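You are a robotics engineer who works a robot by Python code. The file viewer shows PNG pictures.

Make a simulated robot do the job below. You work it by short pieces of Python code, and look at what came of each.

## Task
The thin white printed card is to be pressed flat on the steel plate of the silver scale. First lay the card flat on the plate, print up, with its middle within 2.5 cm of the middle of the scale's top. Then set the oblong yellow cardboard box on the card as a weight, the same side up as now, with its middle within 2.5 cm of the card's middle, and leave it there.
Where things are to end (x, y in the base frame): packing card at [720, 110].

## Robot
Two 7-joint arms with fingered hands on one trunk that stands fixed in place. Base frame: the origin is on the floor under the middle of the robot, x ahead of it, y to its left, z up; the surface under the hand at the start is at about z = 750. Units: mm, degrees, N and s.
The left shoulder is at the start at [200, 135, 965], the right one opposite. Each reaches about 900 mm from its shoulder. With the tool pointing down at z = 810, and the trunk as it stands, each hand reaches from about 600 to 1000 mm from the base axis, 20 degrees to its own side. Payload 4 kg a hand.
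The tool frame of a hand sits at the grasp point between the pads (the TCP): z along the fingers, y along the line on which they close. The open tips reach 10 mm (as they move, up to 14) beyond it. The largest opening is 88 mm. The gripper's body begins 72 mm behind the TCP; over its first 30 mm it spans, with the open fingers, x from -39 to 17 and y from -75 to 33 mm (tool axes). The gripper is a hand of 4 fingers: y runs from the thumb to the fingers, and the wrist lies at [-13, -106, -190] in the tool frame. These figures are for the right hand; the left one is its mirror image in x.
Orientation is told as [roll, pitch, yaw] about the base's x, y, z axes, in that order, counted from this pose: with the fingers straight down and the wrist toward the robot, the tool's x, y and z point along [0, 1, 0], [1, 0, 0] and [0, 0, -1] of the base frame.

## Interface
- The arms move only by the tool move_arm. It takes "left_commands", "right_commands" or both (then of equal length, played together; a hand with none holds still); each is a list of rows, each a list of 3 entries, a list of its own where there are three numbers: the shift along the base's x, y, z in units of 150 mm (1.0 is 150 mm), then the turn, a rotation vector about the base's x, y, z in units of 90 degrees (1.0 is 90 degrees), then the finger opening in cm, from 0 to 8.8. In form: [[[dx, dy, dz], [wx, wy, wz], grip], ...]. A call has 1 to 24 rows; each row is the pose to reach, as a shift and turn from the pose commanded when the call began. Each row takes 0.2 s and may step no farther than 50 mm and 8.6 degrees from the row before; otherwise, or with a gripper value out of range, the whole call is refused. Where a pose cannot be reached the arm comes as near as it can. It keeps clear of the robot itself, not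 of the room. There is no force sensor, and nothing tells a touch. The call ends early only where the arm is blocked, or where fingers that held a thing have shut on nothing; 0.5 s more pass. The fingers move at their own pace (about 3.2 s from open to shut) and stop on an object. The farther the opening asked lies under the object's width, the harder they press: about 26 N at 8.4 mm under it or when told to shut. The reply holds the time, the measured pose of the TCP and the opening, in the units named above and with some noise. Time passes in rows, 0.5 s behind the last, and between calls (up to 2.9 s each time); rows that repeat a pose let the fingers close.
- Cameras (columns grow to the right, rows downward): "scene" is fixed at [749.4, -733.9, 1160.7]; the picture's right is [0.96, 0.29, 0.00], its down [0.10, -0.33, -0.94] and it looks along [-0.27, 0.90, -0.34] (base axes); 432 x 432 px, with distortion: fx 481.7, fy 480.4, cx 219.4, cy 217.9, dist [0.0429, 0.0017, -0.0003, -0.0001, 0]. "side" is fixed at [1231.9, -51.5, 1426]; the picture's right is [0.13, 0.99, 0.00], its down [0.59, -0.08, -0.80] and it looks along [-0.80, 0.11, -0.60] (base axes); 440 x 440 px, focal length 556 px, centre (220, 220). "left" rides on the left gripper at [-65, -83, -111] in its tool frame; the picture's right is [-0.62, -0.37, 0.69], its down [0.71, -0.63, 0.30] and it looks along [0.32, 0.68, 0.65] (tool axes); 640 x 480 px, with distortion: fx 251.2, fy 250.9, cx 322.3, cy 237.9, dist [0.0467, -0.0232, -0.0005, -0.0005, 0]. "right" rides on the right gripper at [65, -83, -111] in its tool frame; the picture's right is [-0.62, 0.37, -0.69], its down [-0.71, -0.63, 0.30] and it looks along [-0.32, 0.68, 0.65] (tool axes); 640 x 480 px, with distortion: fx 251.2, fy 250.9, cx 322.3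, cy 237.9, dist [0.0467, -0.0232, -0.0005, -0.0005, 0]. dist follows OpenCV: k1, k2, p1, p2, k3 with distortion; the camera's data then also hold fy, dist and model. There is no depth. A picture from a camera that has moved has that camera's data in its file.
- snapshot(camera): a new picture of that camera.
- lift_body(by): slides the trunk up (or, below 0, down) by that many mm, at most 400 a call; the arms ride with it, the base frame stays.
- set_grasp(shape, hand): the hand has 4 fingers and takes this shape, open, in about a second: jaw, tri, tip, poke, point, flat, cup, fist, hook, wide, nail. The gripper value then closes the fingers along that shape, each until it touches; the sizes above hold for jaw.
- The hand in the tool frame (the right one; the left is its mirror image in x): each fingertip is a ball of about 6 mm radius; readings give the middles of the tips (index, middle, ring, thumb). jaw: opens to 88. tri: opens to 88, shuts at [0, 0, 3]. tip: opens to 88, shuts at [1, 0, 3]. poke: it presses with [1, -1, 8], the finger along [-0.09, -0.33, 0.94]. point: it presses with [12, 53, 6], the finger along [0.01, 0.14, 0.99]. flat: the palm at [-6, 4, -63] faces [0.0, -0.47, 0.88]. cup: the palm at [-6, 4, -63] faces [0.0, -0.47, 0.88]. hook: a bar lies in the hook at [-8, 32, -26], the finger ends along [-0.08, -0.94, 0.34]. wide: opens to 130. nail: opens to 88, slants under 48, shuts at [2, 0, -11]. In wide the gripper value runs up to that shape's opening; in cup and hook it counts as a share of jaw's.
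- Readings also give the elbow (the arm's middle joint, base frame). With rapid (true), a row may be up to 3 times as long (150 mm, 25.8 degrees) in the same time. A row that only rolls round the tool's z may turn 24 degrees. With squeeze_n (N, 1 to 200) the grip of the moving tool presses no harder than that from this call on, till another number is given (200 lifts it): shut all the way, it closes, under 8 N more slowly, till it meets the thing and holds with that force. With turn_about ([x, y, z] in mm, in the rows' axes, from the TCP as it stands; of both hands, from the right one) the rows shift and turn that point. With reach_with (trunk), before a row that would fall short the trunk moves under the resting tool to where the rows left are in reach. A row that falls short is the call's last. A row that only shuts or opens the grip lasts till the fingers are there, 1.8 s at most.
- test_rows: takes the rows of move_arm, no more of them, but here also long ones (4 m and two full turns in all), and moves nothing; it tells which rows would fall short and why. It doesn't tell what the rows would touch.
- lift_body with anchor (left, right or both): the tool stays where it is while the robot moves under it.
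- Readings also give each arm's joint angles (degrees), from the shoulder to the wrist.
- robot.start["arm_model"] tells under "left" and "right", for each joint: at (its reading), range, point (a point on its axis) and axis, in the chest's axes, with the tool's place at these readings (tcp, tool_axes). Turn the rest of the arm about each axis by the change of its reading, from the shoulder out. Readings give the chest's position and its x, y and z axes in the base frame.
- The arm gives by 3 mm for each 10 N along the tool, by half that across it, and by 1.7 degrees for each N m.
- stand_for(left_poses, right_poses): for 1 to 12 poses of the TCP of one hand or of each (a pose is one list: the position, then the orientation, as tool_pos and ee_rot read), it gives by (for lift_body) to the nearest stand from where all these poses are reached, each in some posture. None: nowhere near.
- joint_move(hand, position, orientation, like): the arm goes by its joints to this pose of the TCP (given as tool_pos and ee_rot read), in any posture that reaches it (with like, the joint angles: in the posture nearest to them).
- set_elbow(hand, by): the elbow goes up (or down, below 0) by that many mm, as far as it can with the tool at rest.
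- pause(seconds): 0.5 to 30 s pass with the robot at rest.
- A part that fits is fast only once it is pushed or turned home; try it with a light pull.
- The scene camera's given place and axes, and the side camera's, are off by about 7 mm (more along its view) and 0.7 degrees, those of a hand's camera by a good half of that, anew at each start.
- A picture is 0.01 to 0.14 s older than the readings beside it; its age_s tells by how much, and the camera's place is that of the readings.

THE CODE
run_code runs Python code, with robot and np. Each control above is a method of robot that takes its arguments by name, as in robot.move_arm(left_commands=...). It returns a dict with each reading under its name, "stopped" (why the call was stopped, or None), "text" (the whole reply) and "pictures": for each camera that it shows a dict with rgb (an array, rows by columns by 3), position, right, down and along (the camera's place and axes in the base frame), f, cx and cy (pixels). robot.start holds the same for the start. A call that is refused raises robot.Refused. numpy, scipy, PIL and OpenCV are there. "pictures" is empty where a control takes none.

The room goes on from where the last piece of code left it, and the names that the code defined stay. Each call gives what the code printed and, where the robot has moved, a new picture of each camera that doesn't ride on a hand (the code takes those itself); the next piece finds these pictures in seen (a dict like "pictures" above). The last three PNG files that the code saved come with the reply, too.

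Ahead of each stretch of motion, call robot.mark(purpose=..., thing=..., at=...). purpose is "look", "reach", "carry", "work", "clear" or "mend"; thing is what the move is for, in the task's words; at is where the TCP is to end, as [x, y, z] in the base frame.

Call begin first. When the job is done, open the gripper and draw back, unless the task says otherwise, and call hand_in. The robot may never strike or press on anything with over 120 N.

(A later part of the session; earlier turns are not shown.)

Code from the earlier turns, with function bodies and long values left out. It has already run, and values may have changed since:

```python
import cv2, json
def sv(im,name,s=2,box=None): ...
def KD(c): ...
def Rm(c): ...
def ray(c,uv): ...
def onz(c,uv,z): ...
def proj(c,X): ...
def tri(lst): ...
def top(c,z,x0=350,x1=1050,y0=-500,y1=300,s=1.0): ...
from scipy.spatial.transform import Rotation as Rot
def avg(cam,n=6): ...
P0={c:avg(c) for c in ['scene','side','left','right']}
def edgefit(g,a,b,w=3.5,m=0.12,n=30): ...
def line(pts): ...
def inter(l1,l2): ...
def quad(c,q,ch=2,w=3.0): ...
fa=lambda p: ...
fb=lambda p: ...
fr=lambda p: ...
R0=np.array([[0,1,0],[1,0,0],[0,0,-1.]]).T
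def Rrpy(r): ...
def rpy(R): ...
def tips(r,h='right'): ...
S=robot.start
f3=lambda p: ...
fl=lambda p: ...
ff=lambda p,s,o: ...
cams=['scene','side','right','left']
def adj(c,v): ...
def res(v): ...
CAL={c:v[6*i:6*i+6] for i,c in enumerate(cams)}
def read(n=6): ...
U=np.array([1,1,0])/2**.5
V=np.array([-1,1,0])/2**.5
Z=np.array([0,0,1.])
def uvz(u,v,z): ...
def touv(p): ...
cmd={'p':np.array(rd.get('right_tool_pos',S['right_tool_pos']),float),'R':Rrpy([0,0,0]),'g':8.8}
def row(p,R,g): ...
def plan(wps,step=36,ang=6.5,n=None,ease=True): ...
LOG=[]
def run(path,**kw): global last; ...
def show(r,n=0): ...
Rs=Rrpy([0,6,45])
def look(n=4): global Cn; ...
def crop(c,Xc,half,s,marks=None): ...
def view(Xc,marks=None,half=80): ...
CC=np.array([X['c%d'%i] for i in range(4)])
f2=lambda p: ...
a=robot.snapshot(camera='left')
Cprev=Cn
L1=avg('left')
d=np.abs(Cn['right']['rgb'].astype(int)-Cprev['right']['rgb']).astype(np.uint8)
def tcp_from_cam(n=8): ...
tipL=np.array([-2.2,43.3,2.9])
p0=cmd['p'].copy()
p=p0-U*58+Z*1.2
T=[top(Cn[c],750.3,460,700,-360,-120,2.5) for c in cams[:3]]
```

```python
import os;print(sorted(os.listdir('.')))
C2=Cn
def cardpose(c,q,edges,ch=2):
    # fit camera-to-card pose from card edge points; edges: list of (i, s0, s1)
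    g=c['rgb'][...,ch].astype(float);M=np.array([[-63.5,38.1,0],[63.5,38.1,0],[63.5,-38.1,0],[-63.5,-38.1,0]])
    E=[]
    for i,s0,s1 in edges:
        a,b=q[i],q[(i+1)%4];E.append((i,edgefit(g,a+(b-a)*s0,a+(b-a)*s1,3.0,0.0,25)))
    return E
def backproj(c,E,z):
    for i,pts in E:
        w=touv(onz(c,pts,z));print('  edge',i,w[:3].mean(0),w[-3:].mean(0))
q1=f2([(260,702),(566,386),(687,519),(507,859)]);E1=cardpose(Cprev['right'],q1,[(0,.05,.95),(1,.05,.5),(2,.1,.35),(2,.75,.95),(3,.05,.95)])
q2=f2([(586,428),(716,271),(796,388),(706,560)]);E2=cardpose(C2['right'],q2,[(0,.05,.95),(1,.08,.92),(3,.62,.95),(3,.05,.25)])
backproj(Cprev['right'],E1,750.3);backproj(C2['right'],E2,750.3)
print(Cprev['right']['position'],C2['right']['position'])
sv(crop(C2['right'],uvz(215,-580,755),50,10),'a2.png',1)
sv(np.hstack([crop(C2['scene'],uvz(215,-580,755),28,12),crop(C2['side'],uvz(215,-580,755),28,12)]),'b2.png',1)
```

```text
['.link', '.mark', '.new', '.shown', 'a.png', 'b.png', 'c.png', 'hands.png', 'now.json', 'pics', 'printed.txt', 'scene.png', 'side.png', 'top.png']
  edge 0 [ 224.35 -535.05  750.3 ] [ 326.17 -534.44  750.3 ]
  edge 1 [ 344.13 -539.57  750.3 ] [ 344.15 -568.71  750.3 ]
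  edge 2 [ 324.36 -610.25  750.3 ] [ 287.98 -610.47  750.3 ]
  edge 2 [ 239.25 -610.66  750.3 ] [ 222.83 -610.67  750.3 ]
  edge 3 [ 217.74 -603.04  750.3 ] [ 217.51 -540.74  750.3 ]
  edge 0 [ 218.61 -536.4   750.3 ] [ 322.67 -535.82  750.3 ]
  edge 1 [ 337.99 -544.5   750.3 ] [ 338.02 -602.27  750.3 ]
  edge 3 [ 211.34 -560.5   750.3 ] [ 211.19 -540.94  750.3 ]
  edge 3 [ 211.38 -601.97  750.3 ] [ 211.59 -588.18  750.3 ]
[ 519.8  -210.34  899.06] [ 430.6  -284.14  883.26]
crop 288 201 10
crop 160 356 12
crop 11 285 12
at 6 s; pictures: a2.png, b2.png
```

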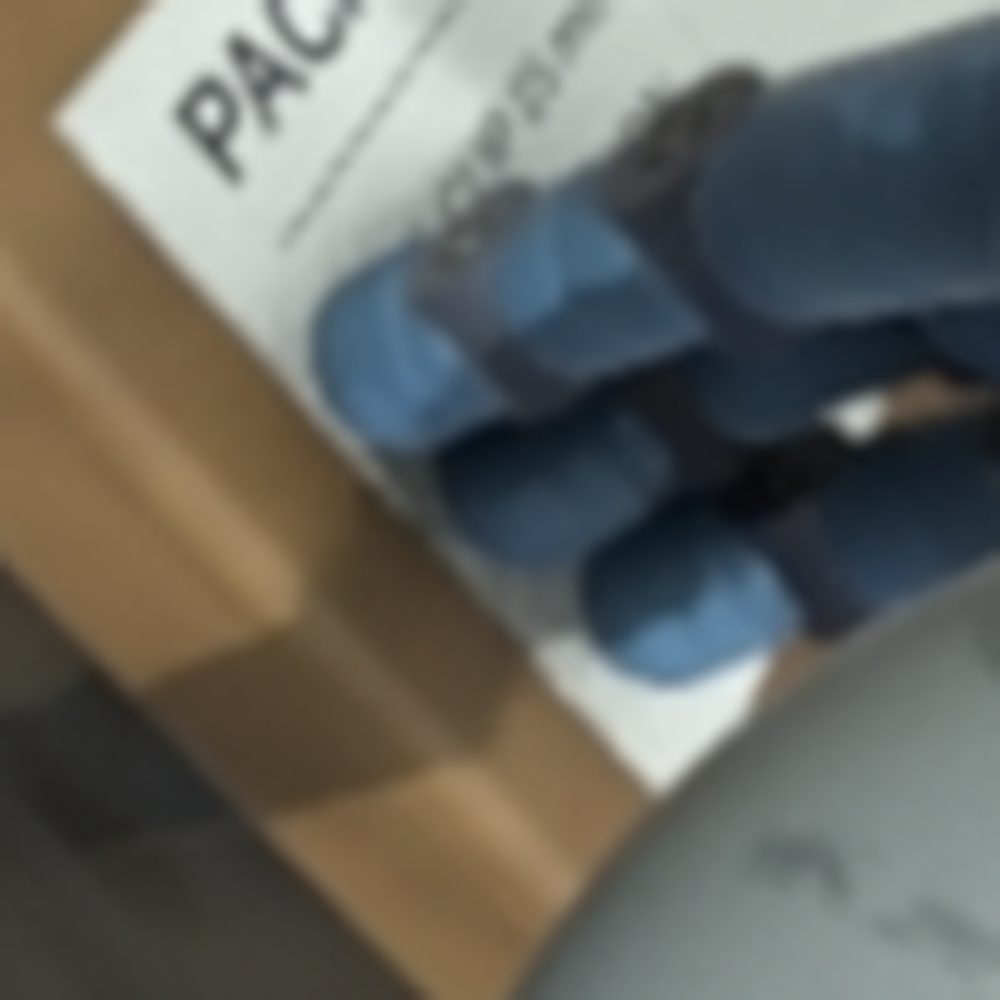

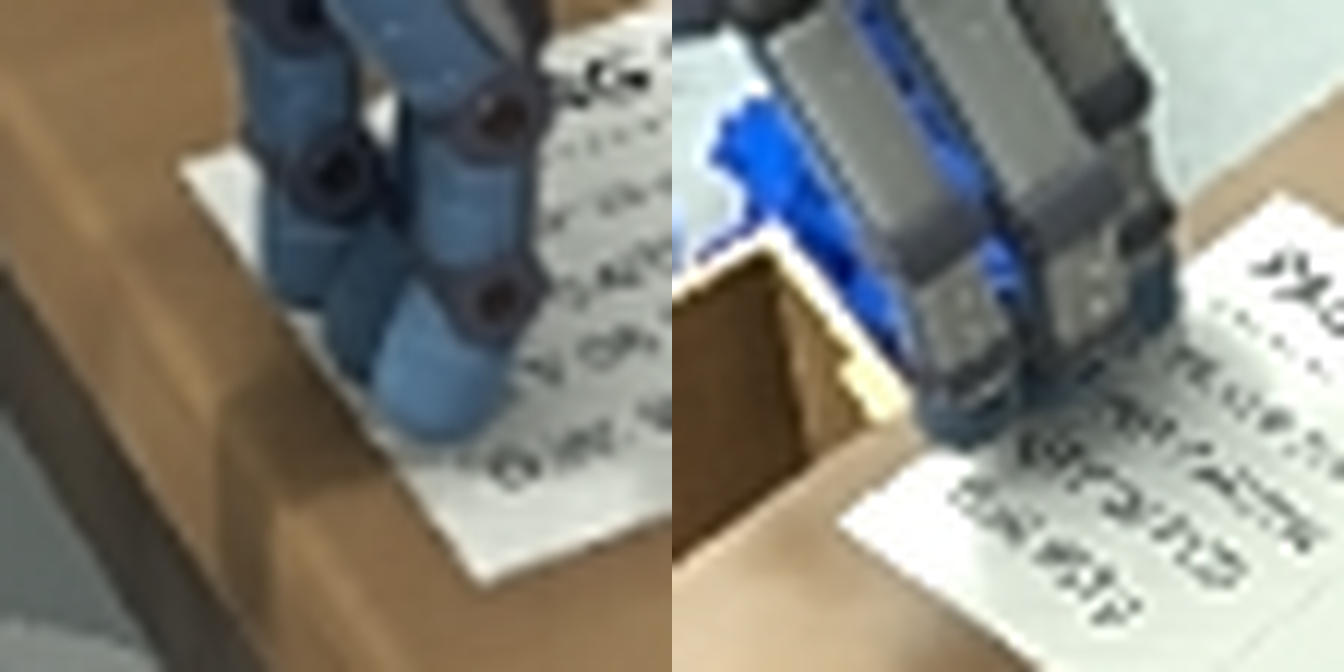

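```python
def onv(c,uv,vv):
    d=ray(c,uv);p=c['position'];t=(vv-p@V)/(d@V);return touv(p+d*t[:,None])
sc=C2['scene']
for (o,s,pts),(cm,r) in zip([([162,259],640/180,[(432,322),(438,268),(194,331)]),([146,304],5,[(480,316),(486,243),(128,330)]),([122,317],5,[(397,319),(399,245),(17,337)])],LOG):
    w=onv(sc,ff(pts,s,o),cm['p']@V+np.array([-32,-35,-8]))
    print((w-touv(cm['p'])).round(1).tolist(),'read-cmd',touv(np.array(r['right_tool_pos'])-cm['p']))
def camfrom(p,r):
    R=Rrpy(r);M=Rm(P0['right'])@R0;off=R0.T@(P0['right']['position']-np.array(S['right_tool_pos']))
    c=dict(P0['right']);c['position']=np.array(p)+R@off;c['right'],c['down'],c['along']=M@R.T;return adj(c,CAL['right'])
ct=camfrom([567.35,-240.45,764.95],[-0.28,5.72,44.73])
for c,pp in [(Cprev['right'],[(260,702),(566,386)]),(ct,[(485,537),(669,320)]),(C2['right'],[(586,428),(716,271)])]:
    w=onz(c,f2(pp),750.3);L=np.linalg.norm(w[1]-w[0]);print(touv(w).round(1).tolist(),L,(c['position'][2]-750.3)*127/L)
def fk(r):
    m=S['arm_model']['right'];Rr=np.eye(3);t=np.zeros(3)
    for q,a,pt,ax in zip(r['right_joint angles'],m['at'],m['point'],m['axis']):
        ax=np.array(ax)/np.linalg.norm(ax);Ri=Rot.from_rotvec(ax*np.radians(q-a)).as_matrix();ti=np.array(pt)-Ri@pt
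        t=t+Rr@ti;Rr=Rr@Ri
    Ac=np.array(r['chest axes']).T
    return np.array(r['chest position'])+Ac@(Rr@m['tcp']+t),rpy(Ac@Rr@np.array(m['tool_axes']).T)
for cm,r in LOG: print('fk-cmd',fk(r)[0]-cm['p'],fk(r)[1])
print(LOG[1][1]['text']);print(LOG[2][1]['text'])
```

```text
[[46.8, -32.0, 11.6], [46.3, -35.0, 36.7], [-39.8, -8.0, 22.5]] read-cmd [0.84 1.34 0.43]
[[48.4, -32.0, 13.3], [48.1, -35.0, 37.4], [-39.3, -8.0, 25.4]] read-cmd [ 1.04 -0.8   3.99]
[[47.9, -32.0, 13.4], [47.4, -35.0, 37.2], [-40.4, -8.0, 25.8]] read-cmd [-0.78  0.47  2.09]
[[217.6, -535.2, 750.3], [343.9, -535.0, 750.3]] 126.32234847070754 149.55390401372324
[[216.5, -535.8, 750.3], [344.0, -535.2, 750.3]] 127.42467991277292 133.72380979542032
[[210.7, -537.0, 750.3], [338.5, -536.7, 750.3]] 127.76710978592517 132.16534626459574
fk-cmd [-1.5   1.64  0.83] [-0.12  6.12 44.74]
fk-cmd [0.52 0.78 2.91] [-0.19  5.83 44.83]
fk-cmd [-0.78  1.25  2.36] [-0.24  5.92 44.71]
t: 4.6
left_tool_pos: [580.0, 266.8, 1135.4]
left_ee_rot: [0.0, 0.1, -0.1]
left_finger_gap: 87.8
left_shape: jaw
left_fingertips: [[-4.8, 49.3, 2.3], [9.0, 50.0, 3.3], [22.7, 49.9, -0.4], [-0.2, -49.8, 0.5]]
left_joint angles: [17.2, -8.1, -9.2, 105.0, 18.7, 50.7, -34.5]
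left_elbow: [183.4, 138.6, 1327.7]
right_tool_pos: [569.0, -240.5, 765.4]
right_ee_rot: [-0.2, 5.9, 44.8]
right_finger_gap: 73.7
right_shape: jaw
right_fingertips: [[4.8, 42.7, 3.1], [-9.4, 43.8, 2.6], [-23.0, 44.7, 0.2], [0.5, -43.8, 3.4]]
right_joint angles: [31.8, 31.3, 3.4, 129.4, 72.4, 29.5, -141.5]
right_elbow: [385.5, -245.9, 1255.3]
right joints allow a turn about the tool's z of: [50.0, -180.0]
trunk travel left (down, up): [-420.0, 350.0]
chest position: [202.0, -0.4, 963.9]
chest axes: [[1.0, 0.0, -0.0012], [0.0, 1.0, 0.0001], [0.0012, -0.0001, 1.0]]
t: 6.4
left_tool_pos: [580.1, 267.3, 1135.3]
left_ee_rot: [0.0, 0.1, -0.1]
left_finger_gap: 87.8
left_shape: jaw
left_fingertips: [[-4.8, 49.3, 2.3], [9.0, 50.0, 3.3], [22.7, 49.9, -0.4], [-0.2, -49.8, 0.5]]
left_joint angles: [17.2, -8.0, -9.3, 104.9, 18.8, 50.8, -34.5]
left_elbow: [183.2, 135.2, 1326.3]
right_tool_pos: [525.8, -281.9, 764.7]
right_ee_rot: [-0.2, 6.0, 44.7]
right_finger_gap: 75.0
right_shape: jaw
right_fingertips: [[4.8, 42.7, 3.1], [-8.6, 43.9, 3.0], [-23.0, 44.7, 0.2], [0.5, -43.8, 3.4]]
right_joint angles: [38.3, 30.1, 0.2, 132.0, 68.7, 33.2, -146.7]
right_elbow: [365.9, -265.4, 1258.0]
right joints allow a turn about the tool's z of: [50.0, -180.0]
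trunk travel left (down, up): [-420.0, 350.0]
chest position: [202.0, -0.4, 963.8]
chest axes: [[1.0, 0.0, -0.0012], [0.0, 1.0, 0.0001], [0.0012, -0.0001, 1.0]]
at 6 s; pictures: none, as the robot has not moved
```

```python
p0=cmd['p'].copy()
p1=p0+U*52-V*0.5;p1[2]=759.3
robot.mark(purpose='mend',thing='thin white printed card',at=list(map(float,p1)))
run(plan([(p0+Z*7+U*1,Rs,7.4),(p0+U*26+Z*12,Rs,7.4),(p1-U*1+Z*10,Rs,7.4),(p1,Rs,7.4)],step=14))
print('fk-cmd',fk(last)[0]-cmd['p'])
p=p1-U*22
robot.mark(purpose='work',thing='thin white printed card',at=list(map(float,p1-U*51)))
run(plan([(p,Rs,7.4)],step=6))
print('fk-cmd',fk(last)[0]-cmd['p'],'after',tcp_from_cam())
view(uvz(235,-573,755),tips(last),64)
T=[top(Cn[c],750.3,460,700,-360,-120,2.5) for c in cams[:3]]
sv(np.hstack(T),'c.png',1)
```

```text
rows 6 stopped None t 8.1
 cmd [ 563.8  -245.27  759.3 ] [ 0.  6. 45.] 7.4 
 got [566.1, -243.9, 764.6] [-0.3, 5.5, 44.9] 73.6 
 tips [[4.8, 42.7, 3.1], [-8.6, 42.4, 3.1], [-23.0, 44.7, 0.2], [0.5, -43.8, 3.4]] 
 q [31.8, 31.4, 2.1, 129.6, 73.2, 30.4, -143.2] chest [200.3, -0.1, 965.4] 
 tips uvz [[270.0, -568.0, 757.4], [269.7, -581.4, 757.5], [272.3, -595.8, 760.2], [183.9, -572.2, 765.4]]
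fk-cmd [-0.41  0.09  5.59]
rows 5 stopped None t 9.6
 cmd [ 548.25 -260.82  759.3 ] [ 0.  6. 45.] 7.4 
 got [549.4, -258.5, 763.9] [-0.3, 5.0, 44.8] 74.2 
 tips [[4.8, 42.7, 3.1], [-10.8, 42.3, 3.3], [-23.0, 44.7, 0.2], [0.5, -43.8, 3.4]] 
 q [34.7, 31.0, 1.3, 130.8, 72.4, 32.2, -146.0] chest [200.4, -0.1, 965.2] 
 tips uvz [[248.0, -566.6, 757.1], [247.5, -582.2, 757.0], [250.1, -594.4, 759.9], [161.8, -570.6, 764.3]]
fk-cmd [-0.4   1.63  5.86] after (array([ 548.55, -259.81,  764.8 ]), array([-0.35,  4.96, 44.87]))
crop 136 312 5.0
crop -12 252 5.0
at 10 s; pictures: scene, side, a.png, b.png, c.png
```

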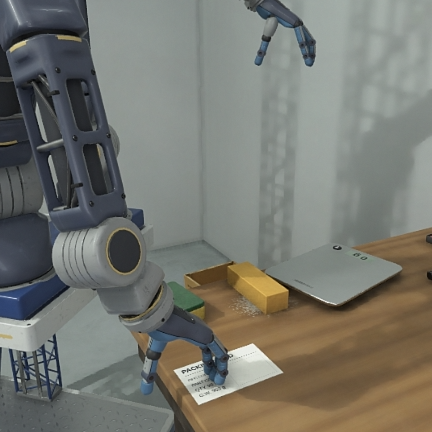

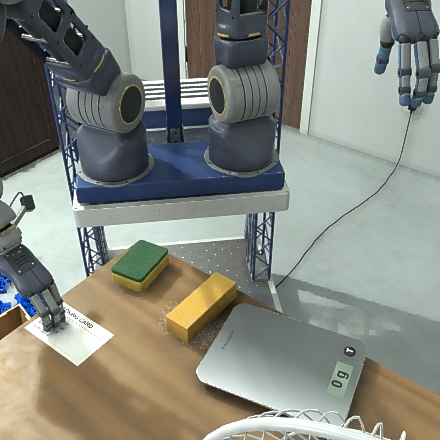

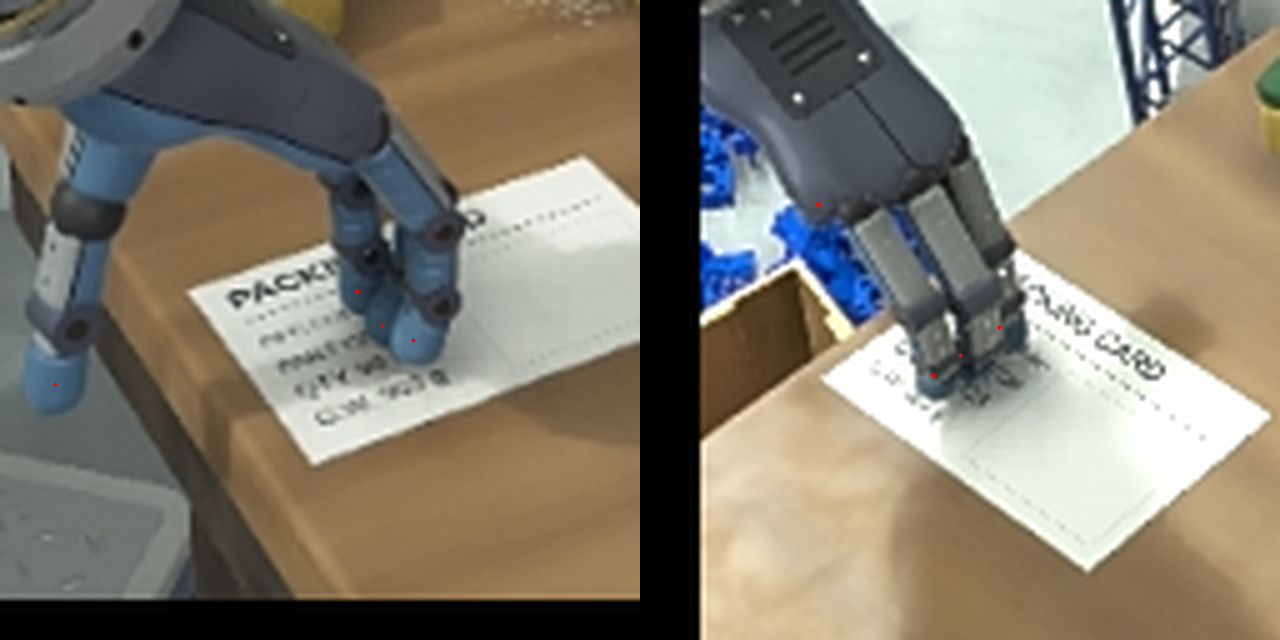

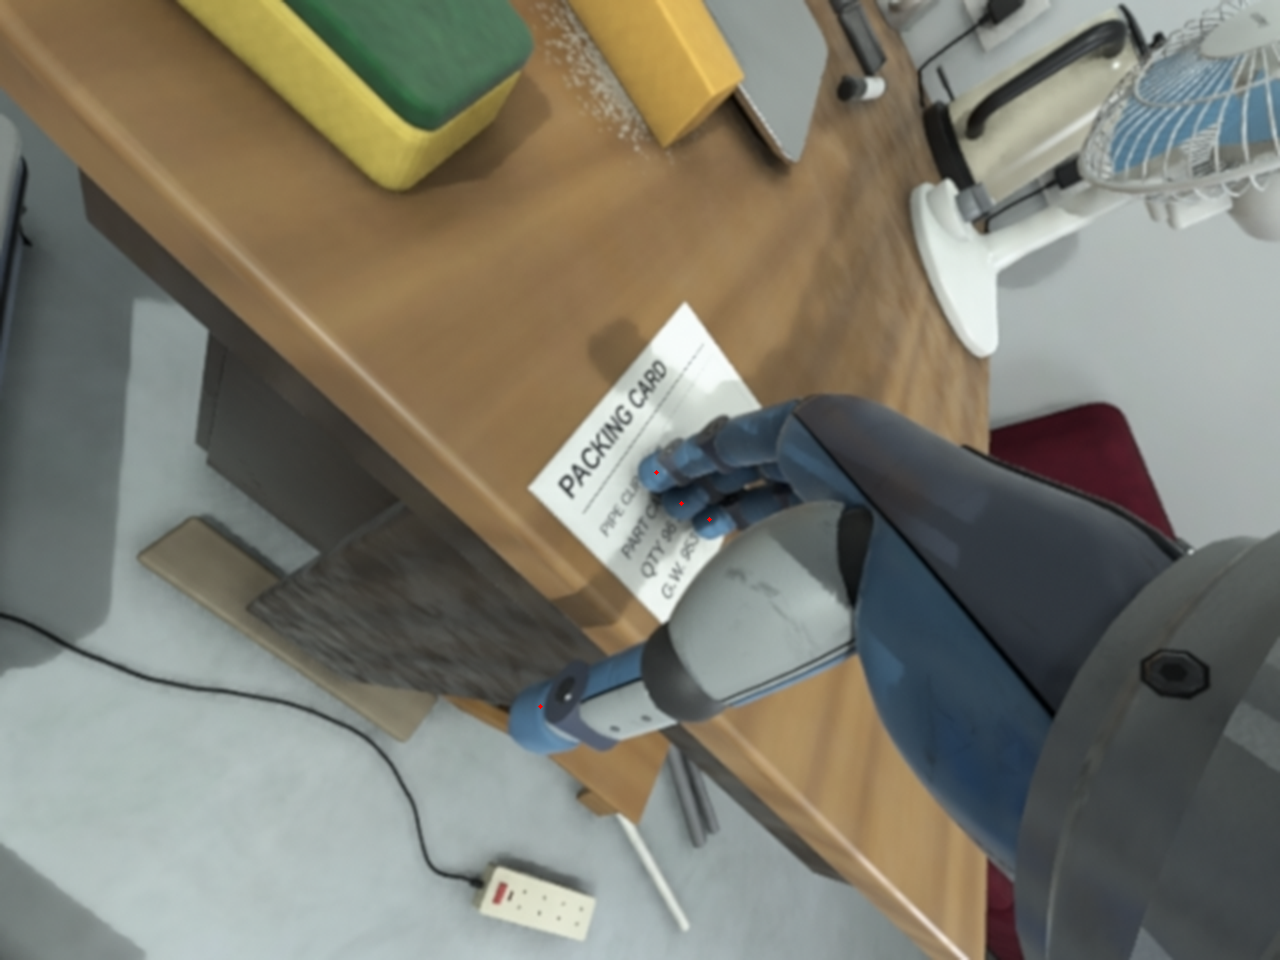

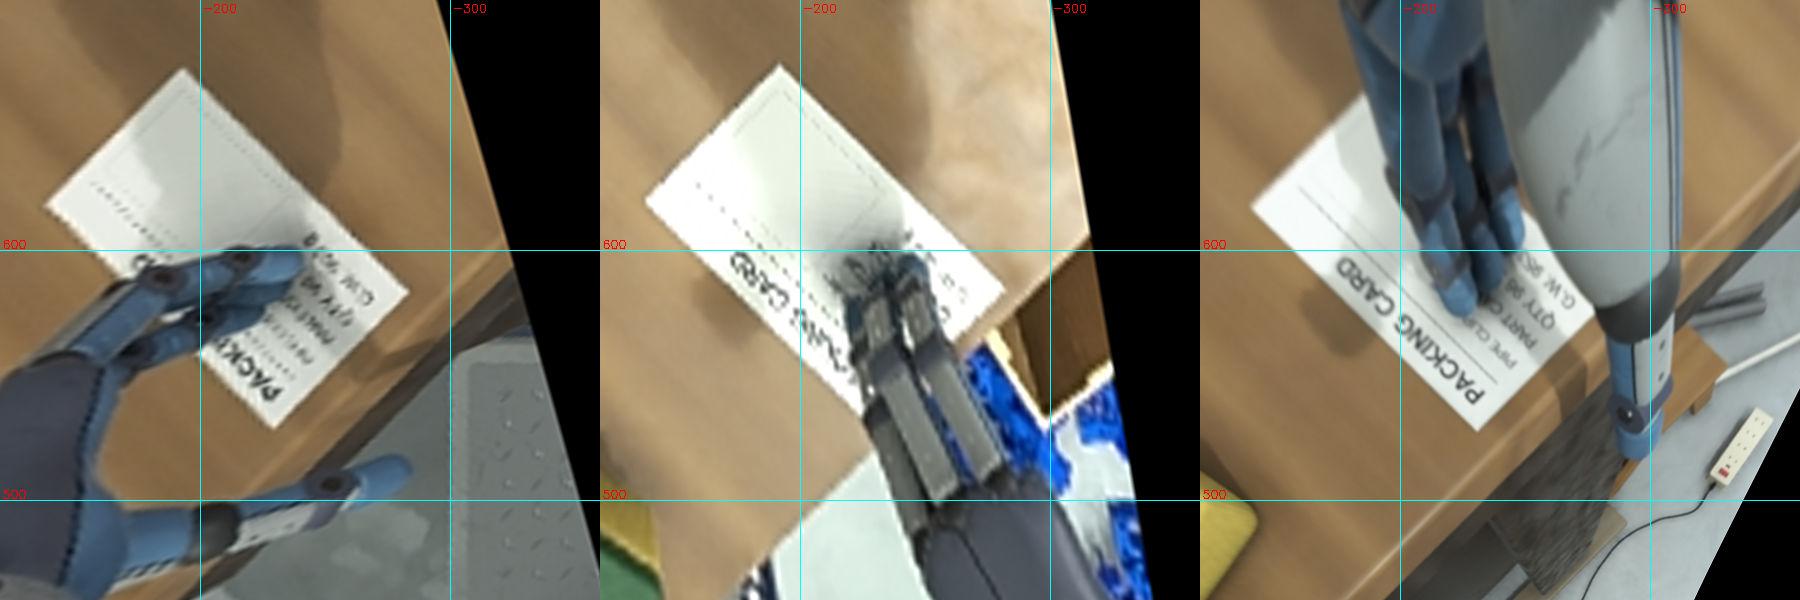

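```python
tipO=np.array([-2.1,49.2,2.6])
def attip(u,v,z,pitch,tl,yaw=45):
    R=Rrpy([0,pitch,yaw]);return uvz(u,v,z)-R@tl,R
t0=touv(cmd['p']+cmd['R']@tipL);print(t0)
vv=-574.3
w=[(*attip(t0[0]+1,vv,763,4,tipL),7.6),(*attip(252,vv,767,-12,tipO),8.6),(*attip(258,vv,766,-28,tipO),8.8),(*attip(262,vv,761,-39,tipO),8.8),(*attip(262,vv,753.5,-40,tipO),8.8)]
path=plan(w,step=14)
for p,R,g in path: print(touv(p+R@np.array([-2,g*5+5.5,2.8])).round(1),touv(p+R@np.array([0,-g*5-6,2])).round(1),round(g,1))
robot.mark(purpose='mend',thing='thin white printed card',at=list(map(float,w[-1][0])))
run(path)
print('fk-cmd',fk(last)[0]-cmd['p'],'after',tcp_from_cam())
view(uvz(235,-573,755),tips(last),64)
```

```text
[ 246.   -574.3   751.89]
[ 246.9 -574.1  762.4] [ 160.1 -572.1  769.9] 7.6
[ 248.8 -574.1  764.5] [ 158.4 -572.1  766.2] 7.9
[ 250.8 -574.2  765.8] [ 156.2 -572.2  756.3] 8.4
[ 251.5 -574.2  766.9] [ 156.2 -572.2  744.6] 8.6
[ 254.5 -574.2  767. ] [ 161.7 -572.2  732.8] 8.8
[ 258.2 -574.2  766.1] [ 169.7 -572.2  720.6] 8.8
[ 261.  -574.2  764.9] [ 178.9 -572.2  708.8] 8.8
[ 262.4 -574.2  760.9] [ 184.6 -572.2  698.9] 8.8
[ 262.4 -574.2  753.5] [ 185.6 -572.2  690.2] 8.8
rows 9 stopped None t 11.8
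 cmd [ 562.04 -247.18  723.87] [  0. -40.  45.] 8.8 
 got [560.4, -246.0, 726.5] [0.1, -39.8, 44.9] 86.0 
 tips [[4.9, 48.7, 2.7], [-8.9, 50.0, 2.8], [-23.5, 49.8, 0.2], [0.1, -49.5, 1.3]] 
 q [84.8, 69.5, 38.6, 125.0, 64.9, 40.6, -172.4] chest [200.3, -0.4, 965.7] 
 tips uvz [[261.5, -565.4, 755.6], [262.5, -579.2, 756.3], [260.7, -593.8, 758.2], [185.1, -570.0, 693.8]]
fk-cmd [-3.47  1.41  2.95] after (array([ 558.2 , -246.47,  725.7 ]), array([  0.03, -39.93,  44.79]))
crop 136 312 5.0
crop -12 252 5.0
at 12 s; pictures: scene, side, a.png, b.png
```

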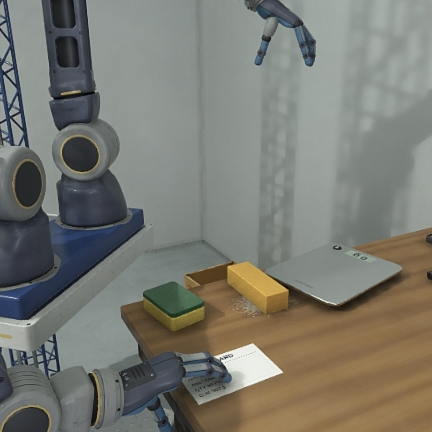

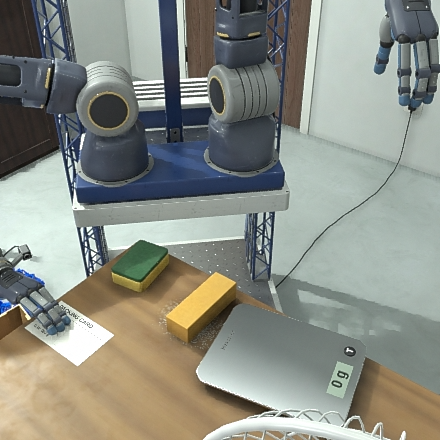

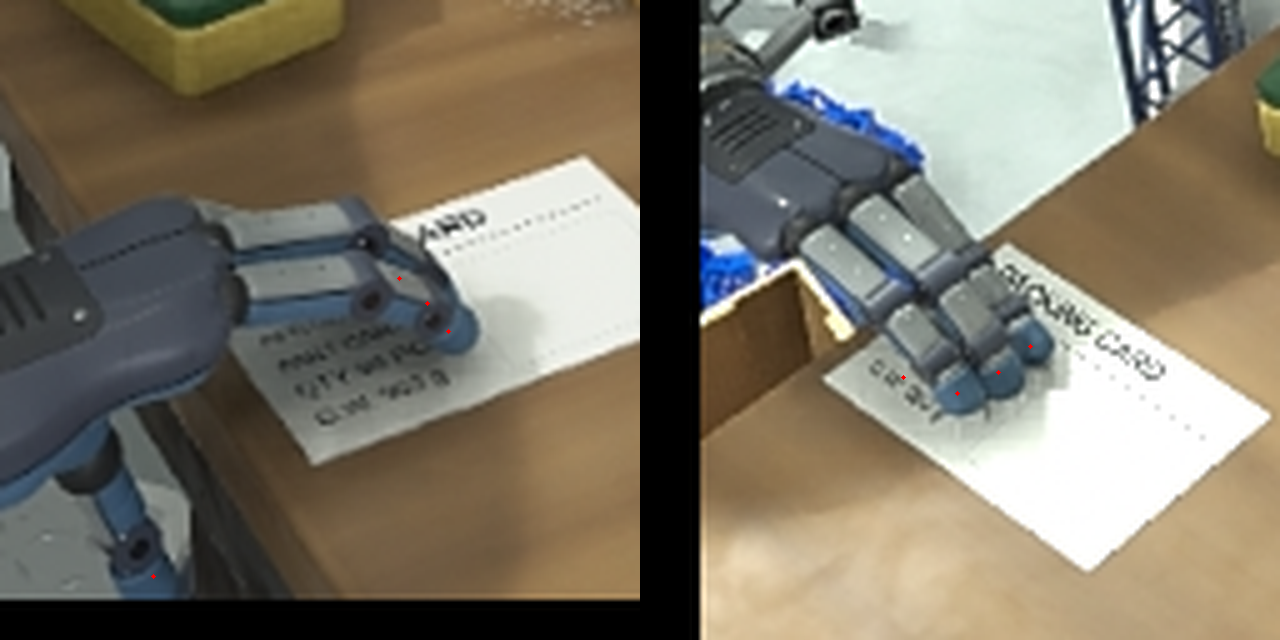

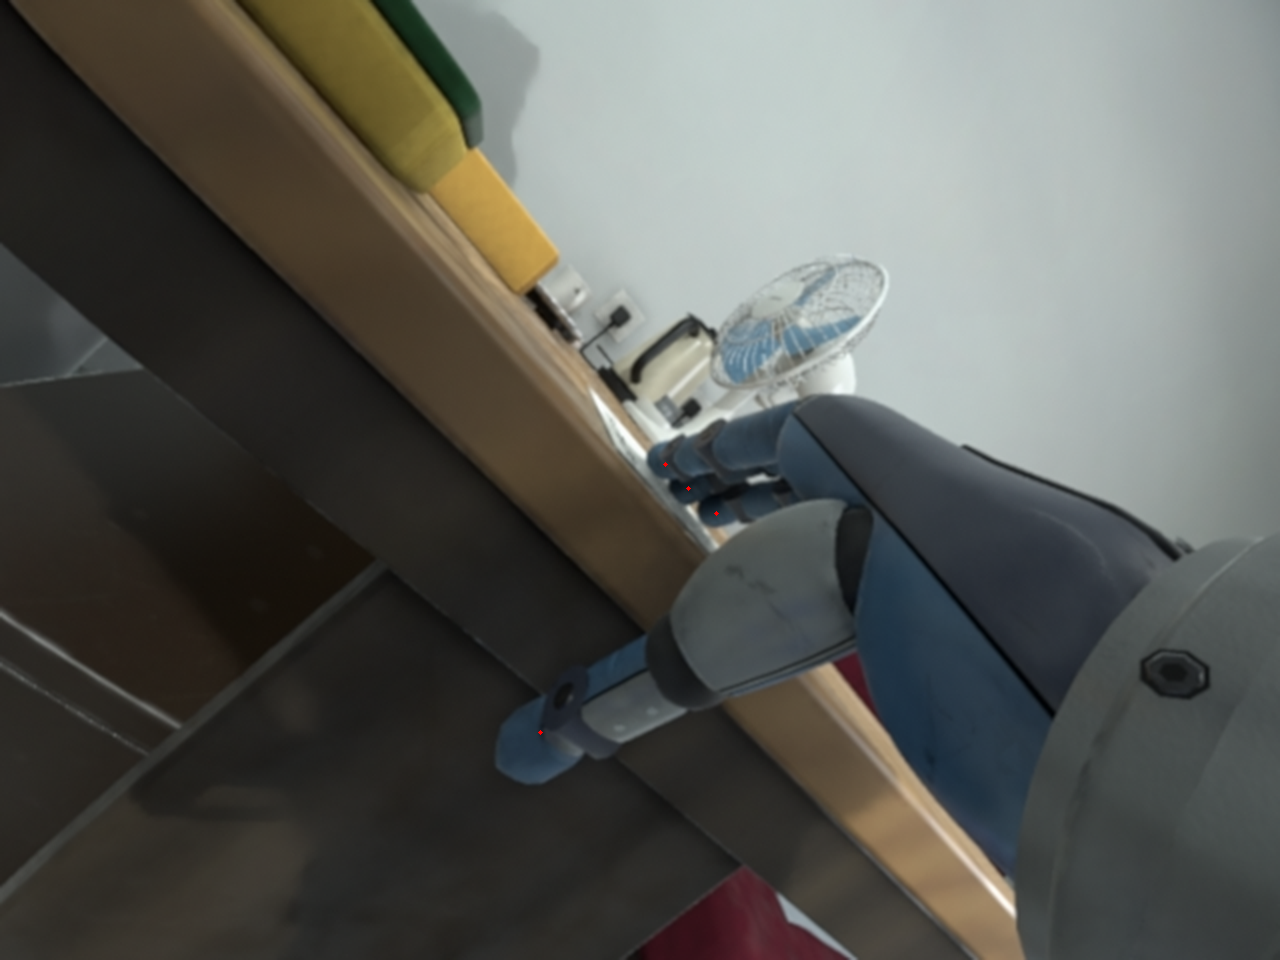

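```python
p1=cmd['p'].copy();R1=cmd['R']
tt=robot.test_rows(right_commands=[row(p1-U*25,R1,8.8),row(p1-U*49,R1,8.8),row(uvz(178,-573,750),Rrpy([0,-65,45]),4),row(uvz(178,-573,850),Rrpy([0,-65,45]),4)]);print(tt['text'])
robot.mark(purpose='work',thing='thin white printed card',at=list(map(float,p1-U*49)))
run(plan([(p1-U*18,R1,8.8)],step=6))
print('fk-cmd',fk(last)[0]-cmd['p'],'after',tcp_from_cam())
view(uvz(235,-573,755),tips(last),64)
T=[top(Cn[c],750.3,460,700,-360,-120,2.5) for c in cams[:2]]
sv(np.hstack(T),'c.png',1)
```

```text
every row is in reach
right fingertips at the last pose, as now bent (base frame): [[542.0, -259.0, 895.0], [553.0, -268.0, 895.0], [561.0, -280.0, 897.0], [515.0, -293.0, 806.0]]
rows 4 stopped None t 13.0
 cmd [ 549.31 -259.9   723.87] [  0. -40.  45.] 8.8 
 got [547.9, -259.2, 725.1] [0.1, -39.8, 44.9] 82.6 
 tips [[5.0, 49.8, 2.2], [-9.3, 50.8, 2.7], [-23.5, 49.8, 0.2], [0.1, -49.5, 1.3]] 
 q [90.2, 71.6, 41.6, 124.6, 56.6, 38.1, -166.5] chest [200.3, -0.4, 965.1] 
 tips uvz [[243.8, -565.8, 755.3], [244.9, -580.1, 755.5], [242.5, -594.3, 756.8], [166.9, -570.5, 692.4]]
fk-cmd [-3.04  1.58  2.08] after (array([ 546.36, -259.69,  725.72]), array([  0.18, -40.03,  44.73]))
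crop 136 312 5.0
crop -12 252 5.0
at 13 s; pictures: scene, side, a.png, b.png, c.png
```

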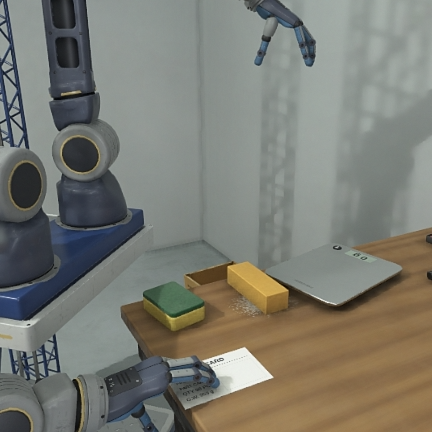

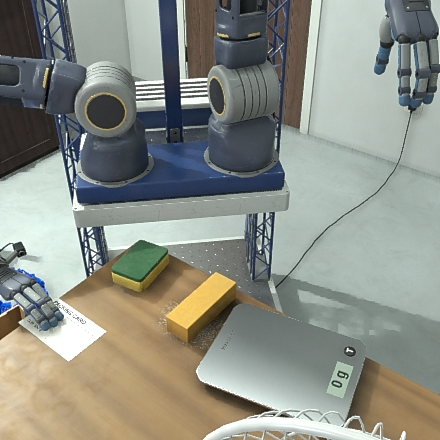

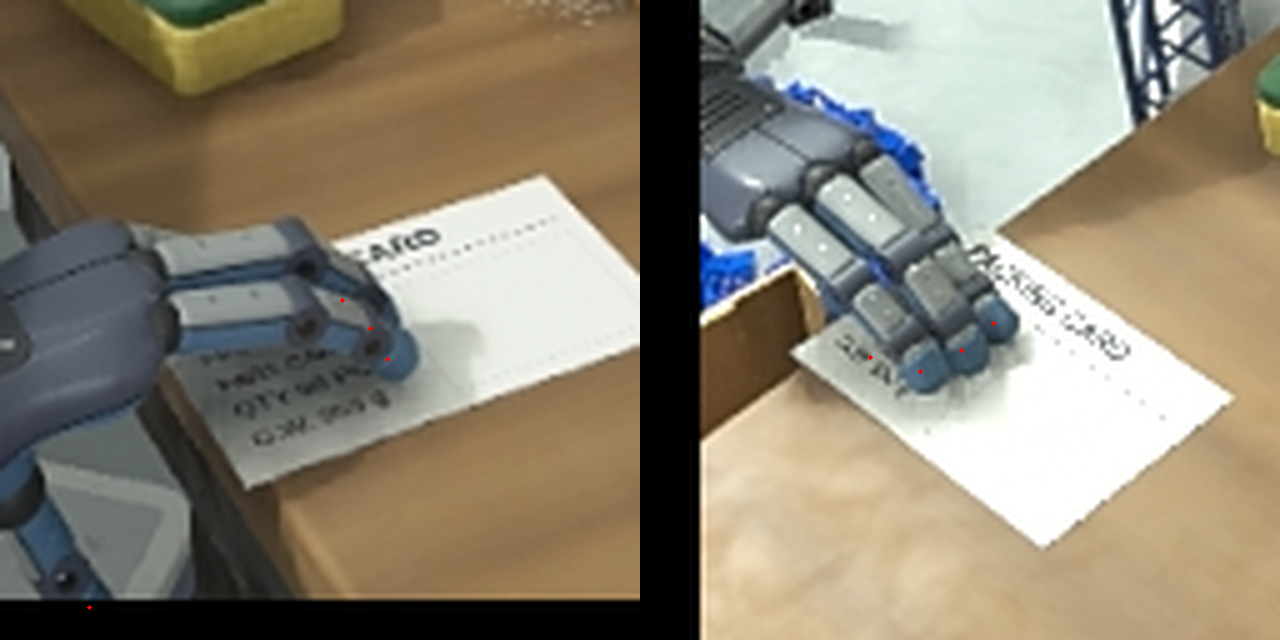

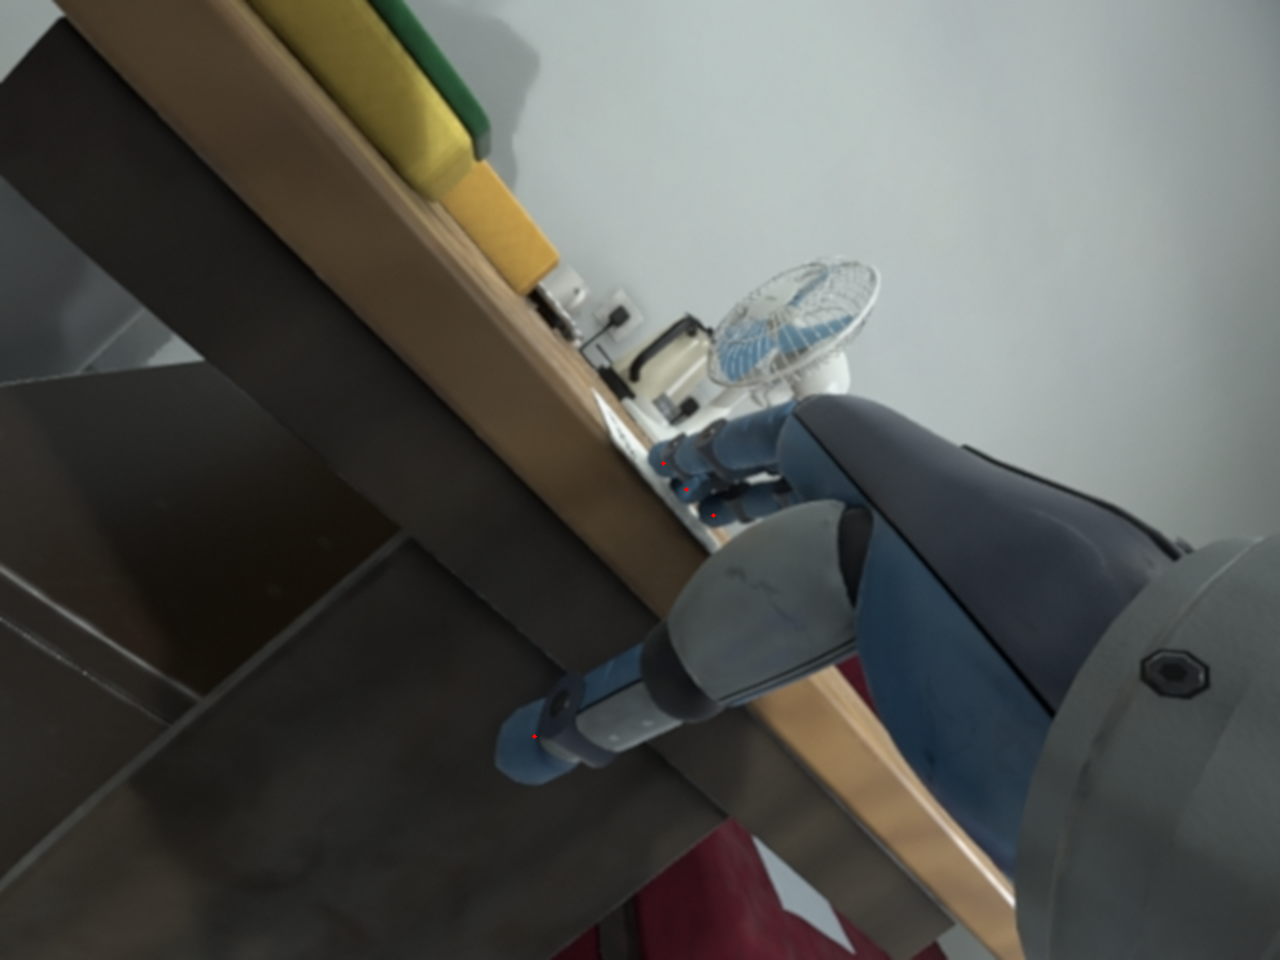

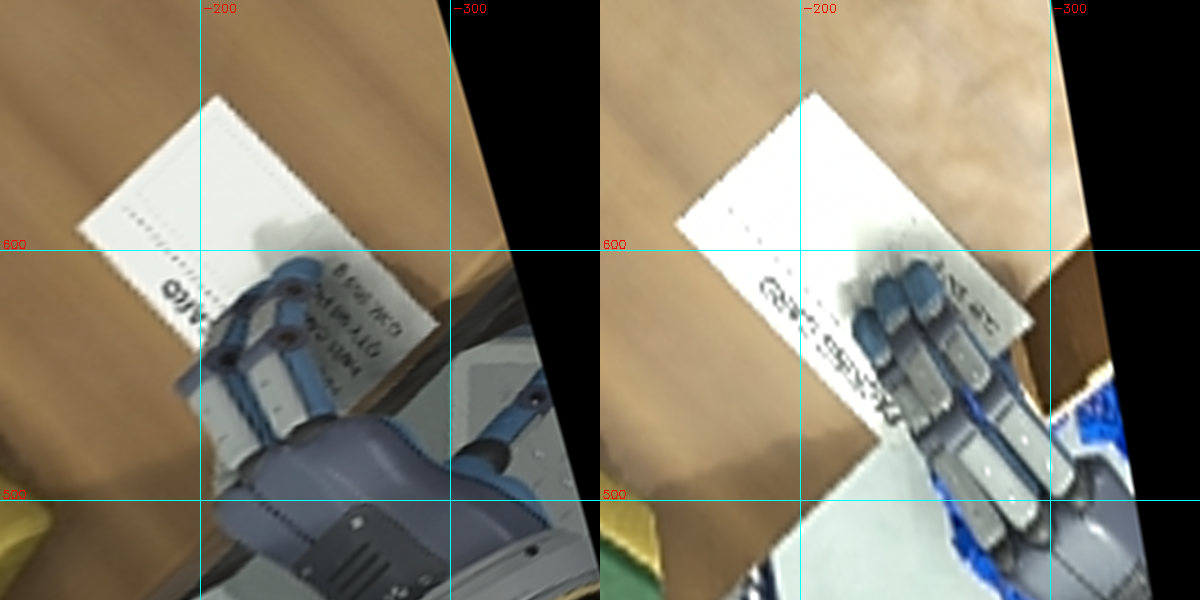

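```python
run(plan([(p1-U*49,R1,8.8)],step=7))
print('fk-cmd',fk(last)[0]-cmd['p'],'after',tcp_from_cam())
view(uvz(215,-573,755),tips(last),64)
def topuv(c,z,u0,u1,v0,v1,s=3,grid=20):
    us=np.arange(u1,u0,-1/s);vs=np.arange(v1,v0,-1/s);Vg,Ug=np.meshgrid(vs,us)
    W=Ug.reshape(-1,1)*U+Vg.reshape(-1,1)*V+z*Z
    uv=proj(c,W).reshape(*Ug.shape,2).astype(np.float32)
    im=cv2.remap(c['rgb'],uv[...,0],uv[...,1],cv2.INTER_CUBIC).copy()
    for x in range(int(np.ceil(u0/grid))*grid,int(u1),grid):
        r=int((u1-x)*s); cv2.line(im,(0,r),(12,r),(0,255,255),1); cv2.putText(im,str(x),(14,r+4),0,0.4,(255,0,0),1)
    for y in range(int(np.ceil(v0/grid))*grid,int(v1),grid):
        r=int((v1-y)*s); cv2.line(im,(r,0),(r,10),(0,255,255),1); cv2.putText(im,str(y),(r-18,22),0,0.35,(255,0,0),1)
    return im
sv(np.hstack([topuv(Cn[c],750.3,130,330,-660,-490) for c in cams[:2]]),'c.png',1)
```

```text
rows 6 stopped None t 14.6
 cmd [ 527.39 -281.82  723.87] [  0. -40.  45.] 8.8 
 got [525.9, -279.7, 725.3] [0.1, -39.8, 44.9] 80.4 
 tips [[5.0, 49.8, 2.2], [-8.9, 50.1, 3.9], [-23.5, 49.8, 0.2], [0.1, -49.5, 1.3]] 
 q [97.8, 73.9, 45.1, 123.7, 43.3, 37.1, -156.1] chest [201.1, -0.3, 963.5] 
 tips uvz [[213.8, -564.7, 755.5], [215.1, -578.6, 754.4], [212.5, -593.2, 757.0], [136.9, -569.5, 692.6]]
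fk-cmd [-2.11  1.47  2.25] after (array([ 524.32, -281.52,  726.06]), array([  0.15, -40.04,  44.74]))
crop 122 317 5.0
crop -20 247 5.0
at 16 s; pictures: scene, side, a.png, b.png, c.png
```

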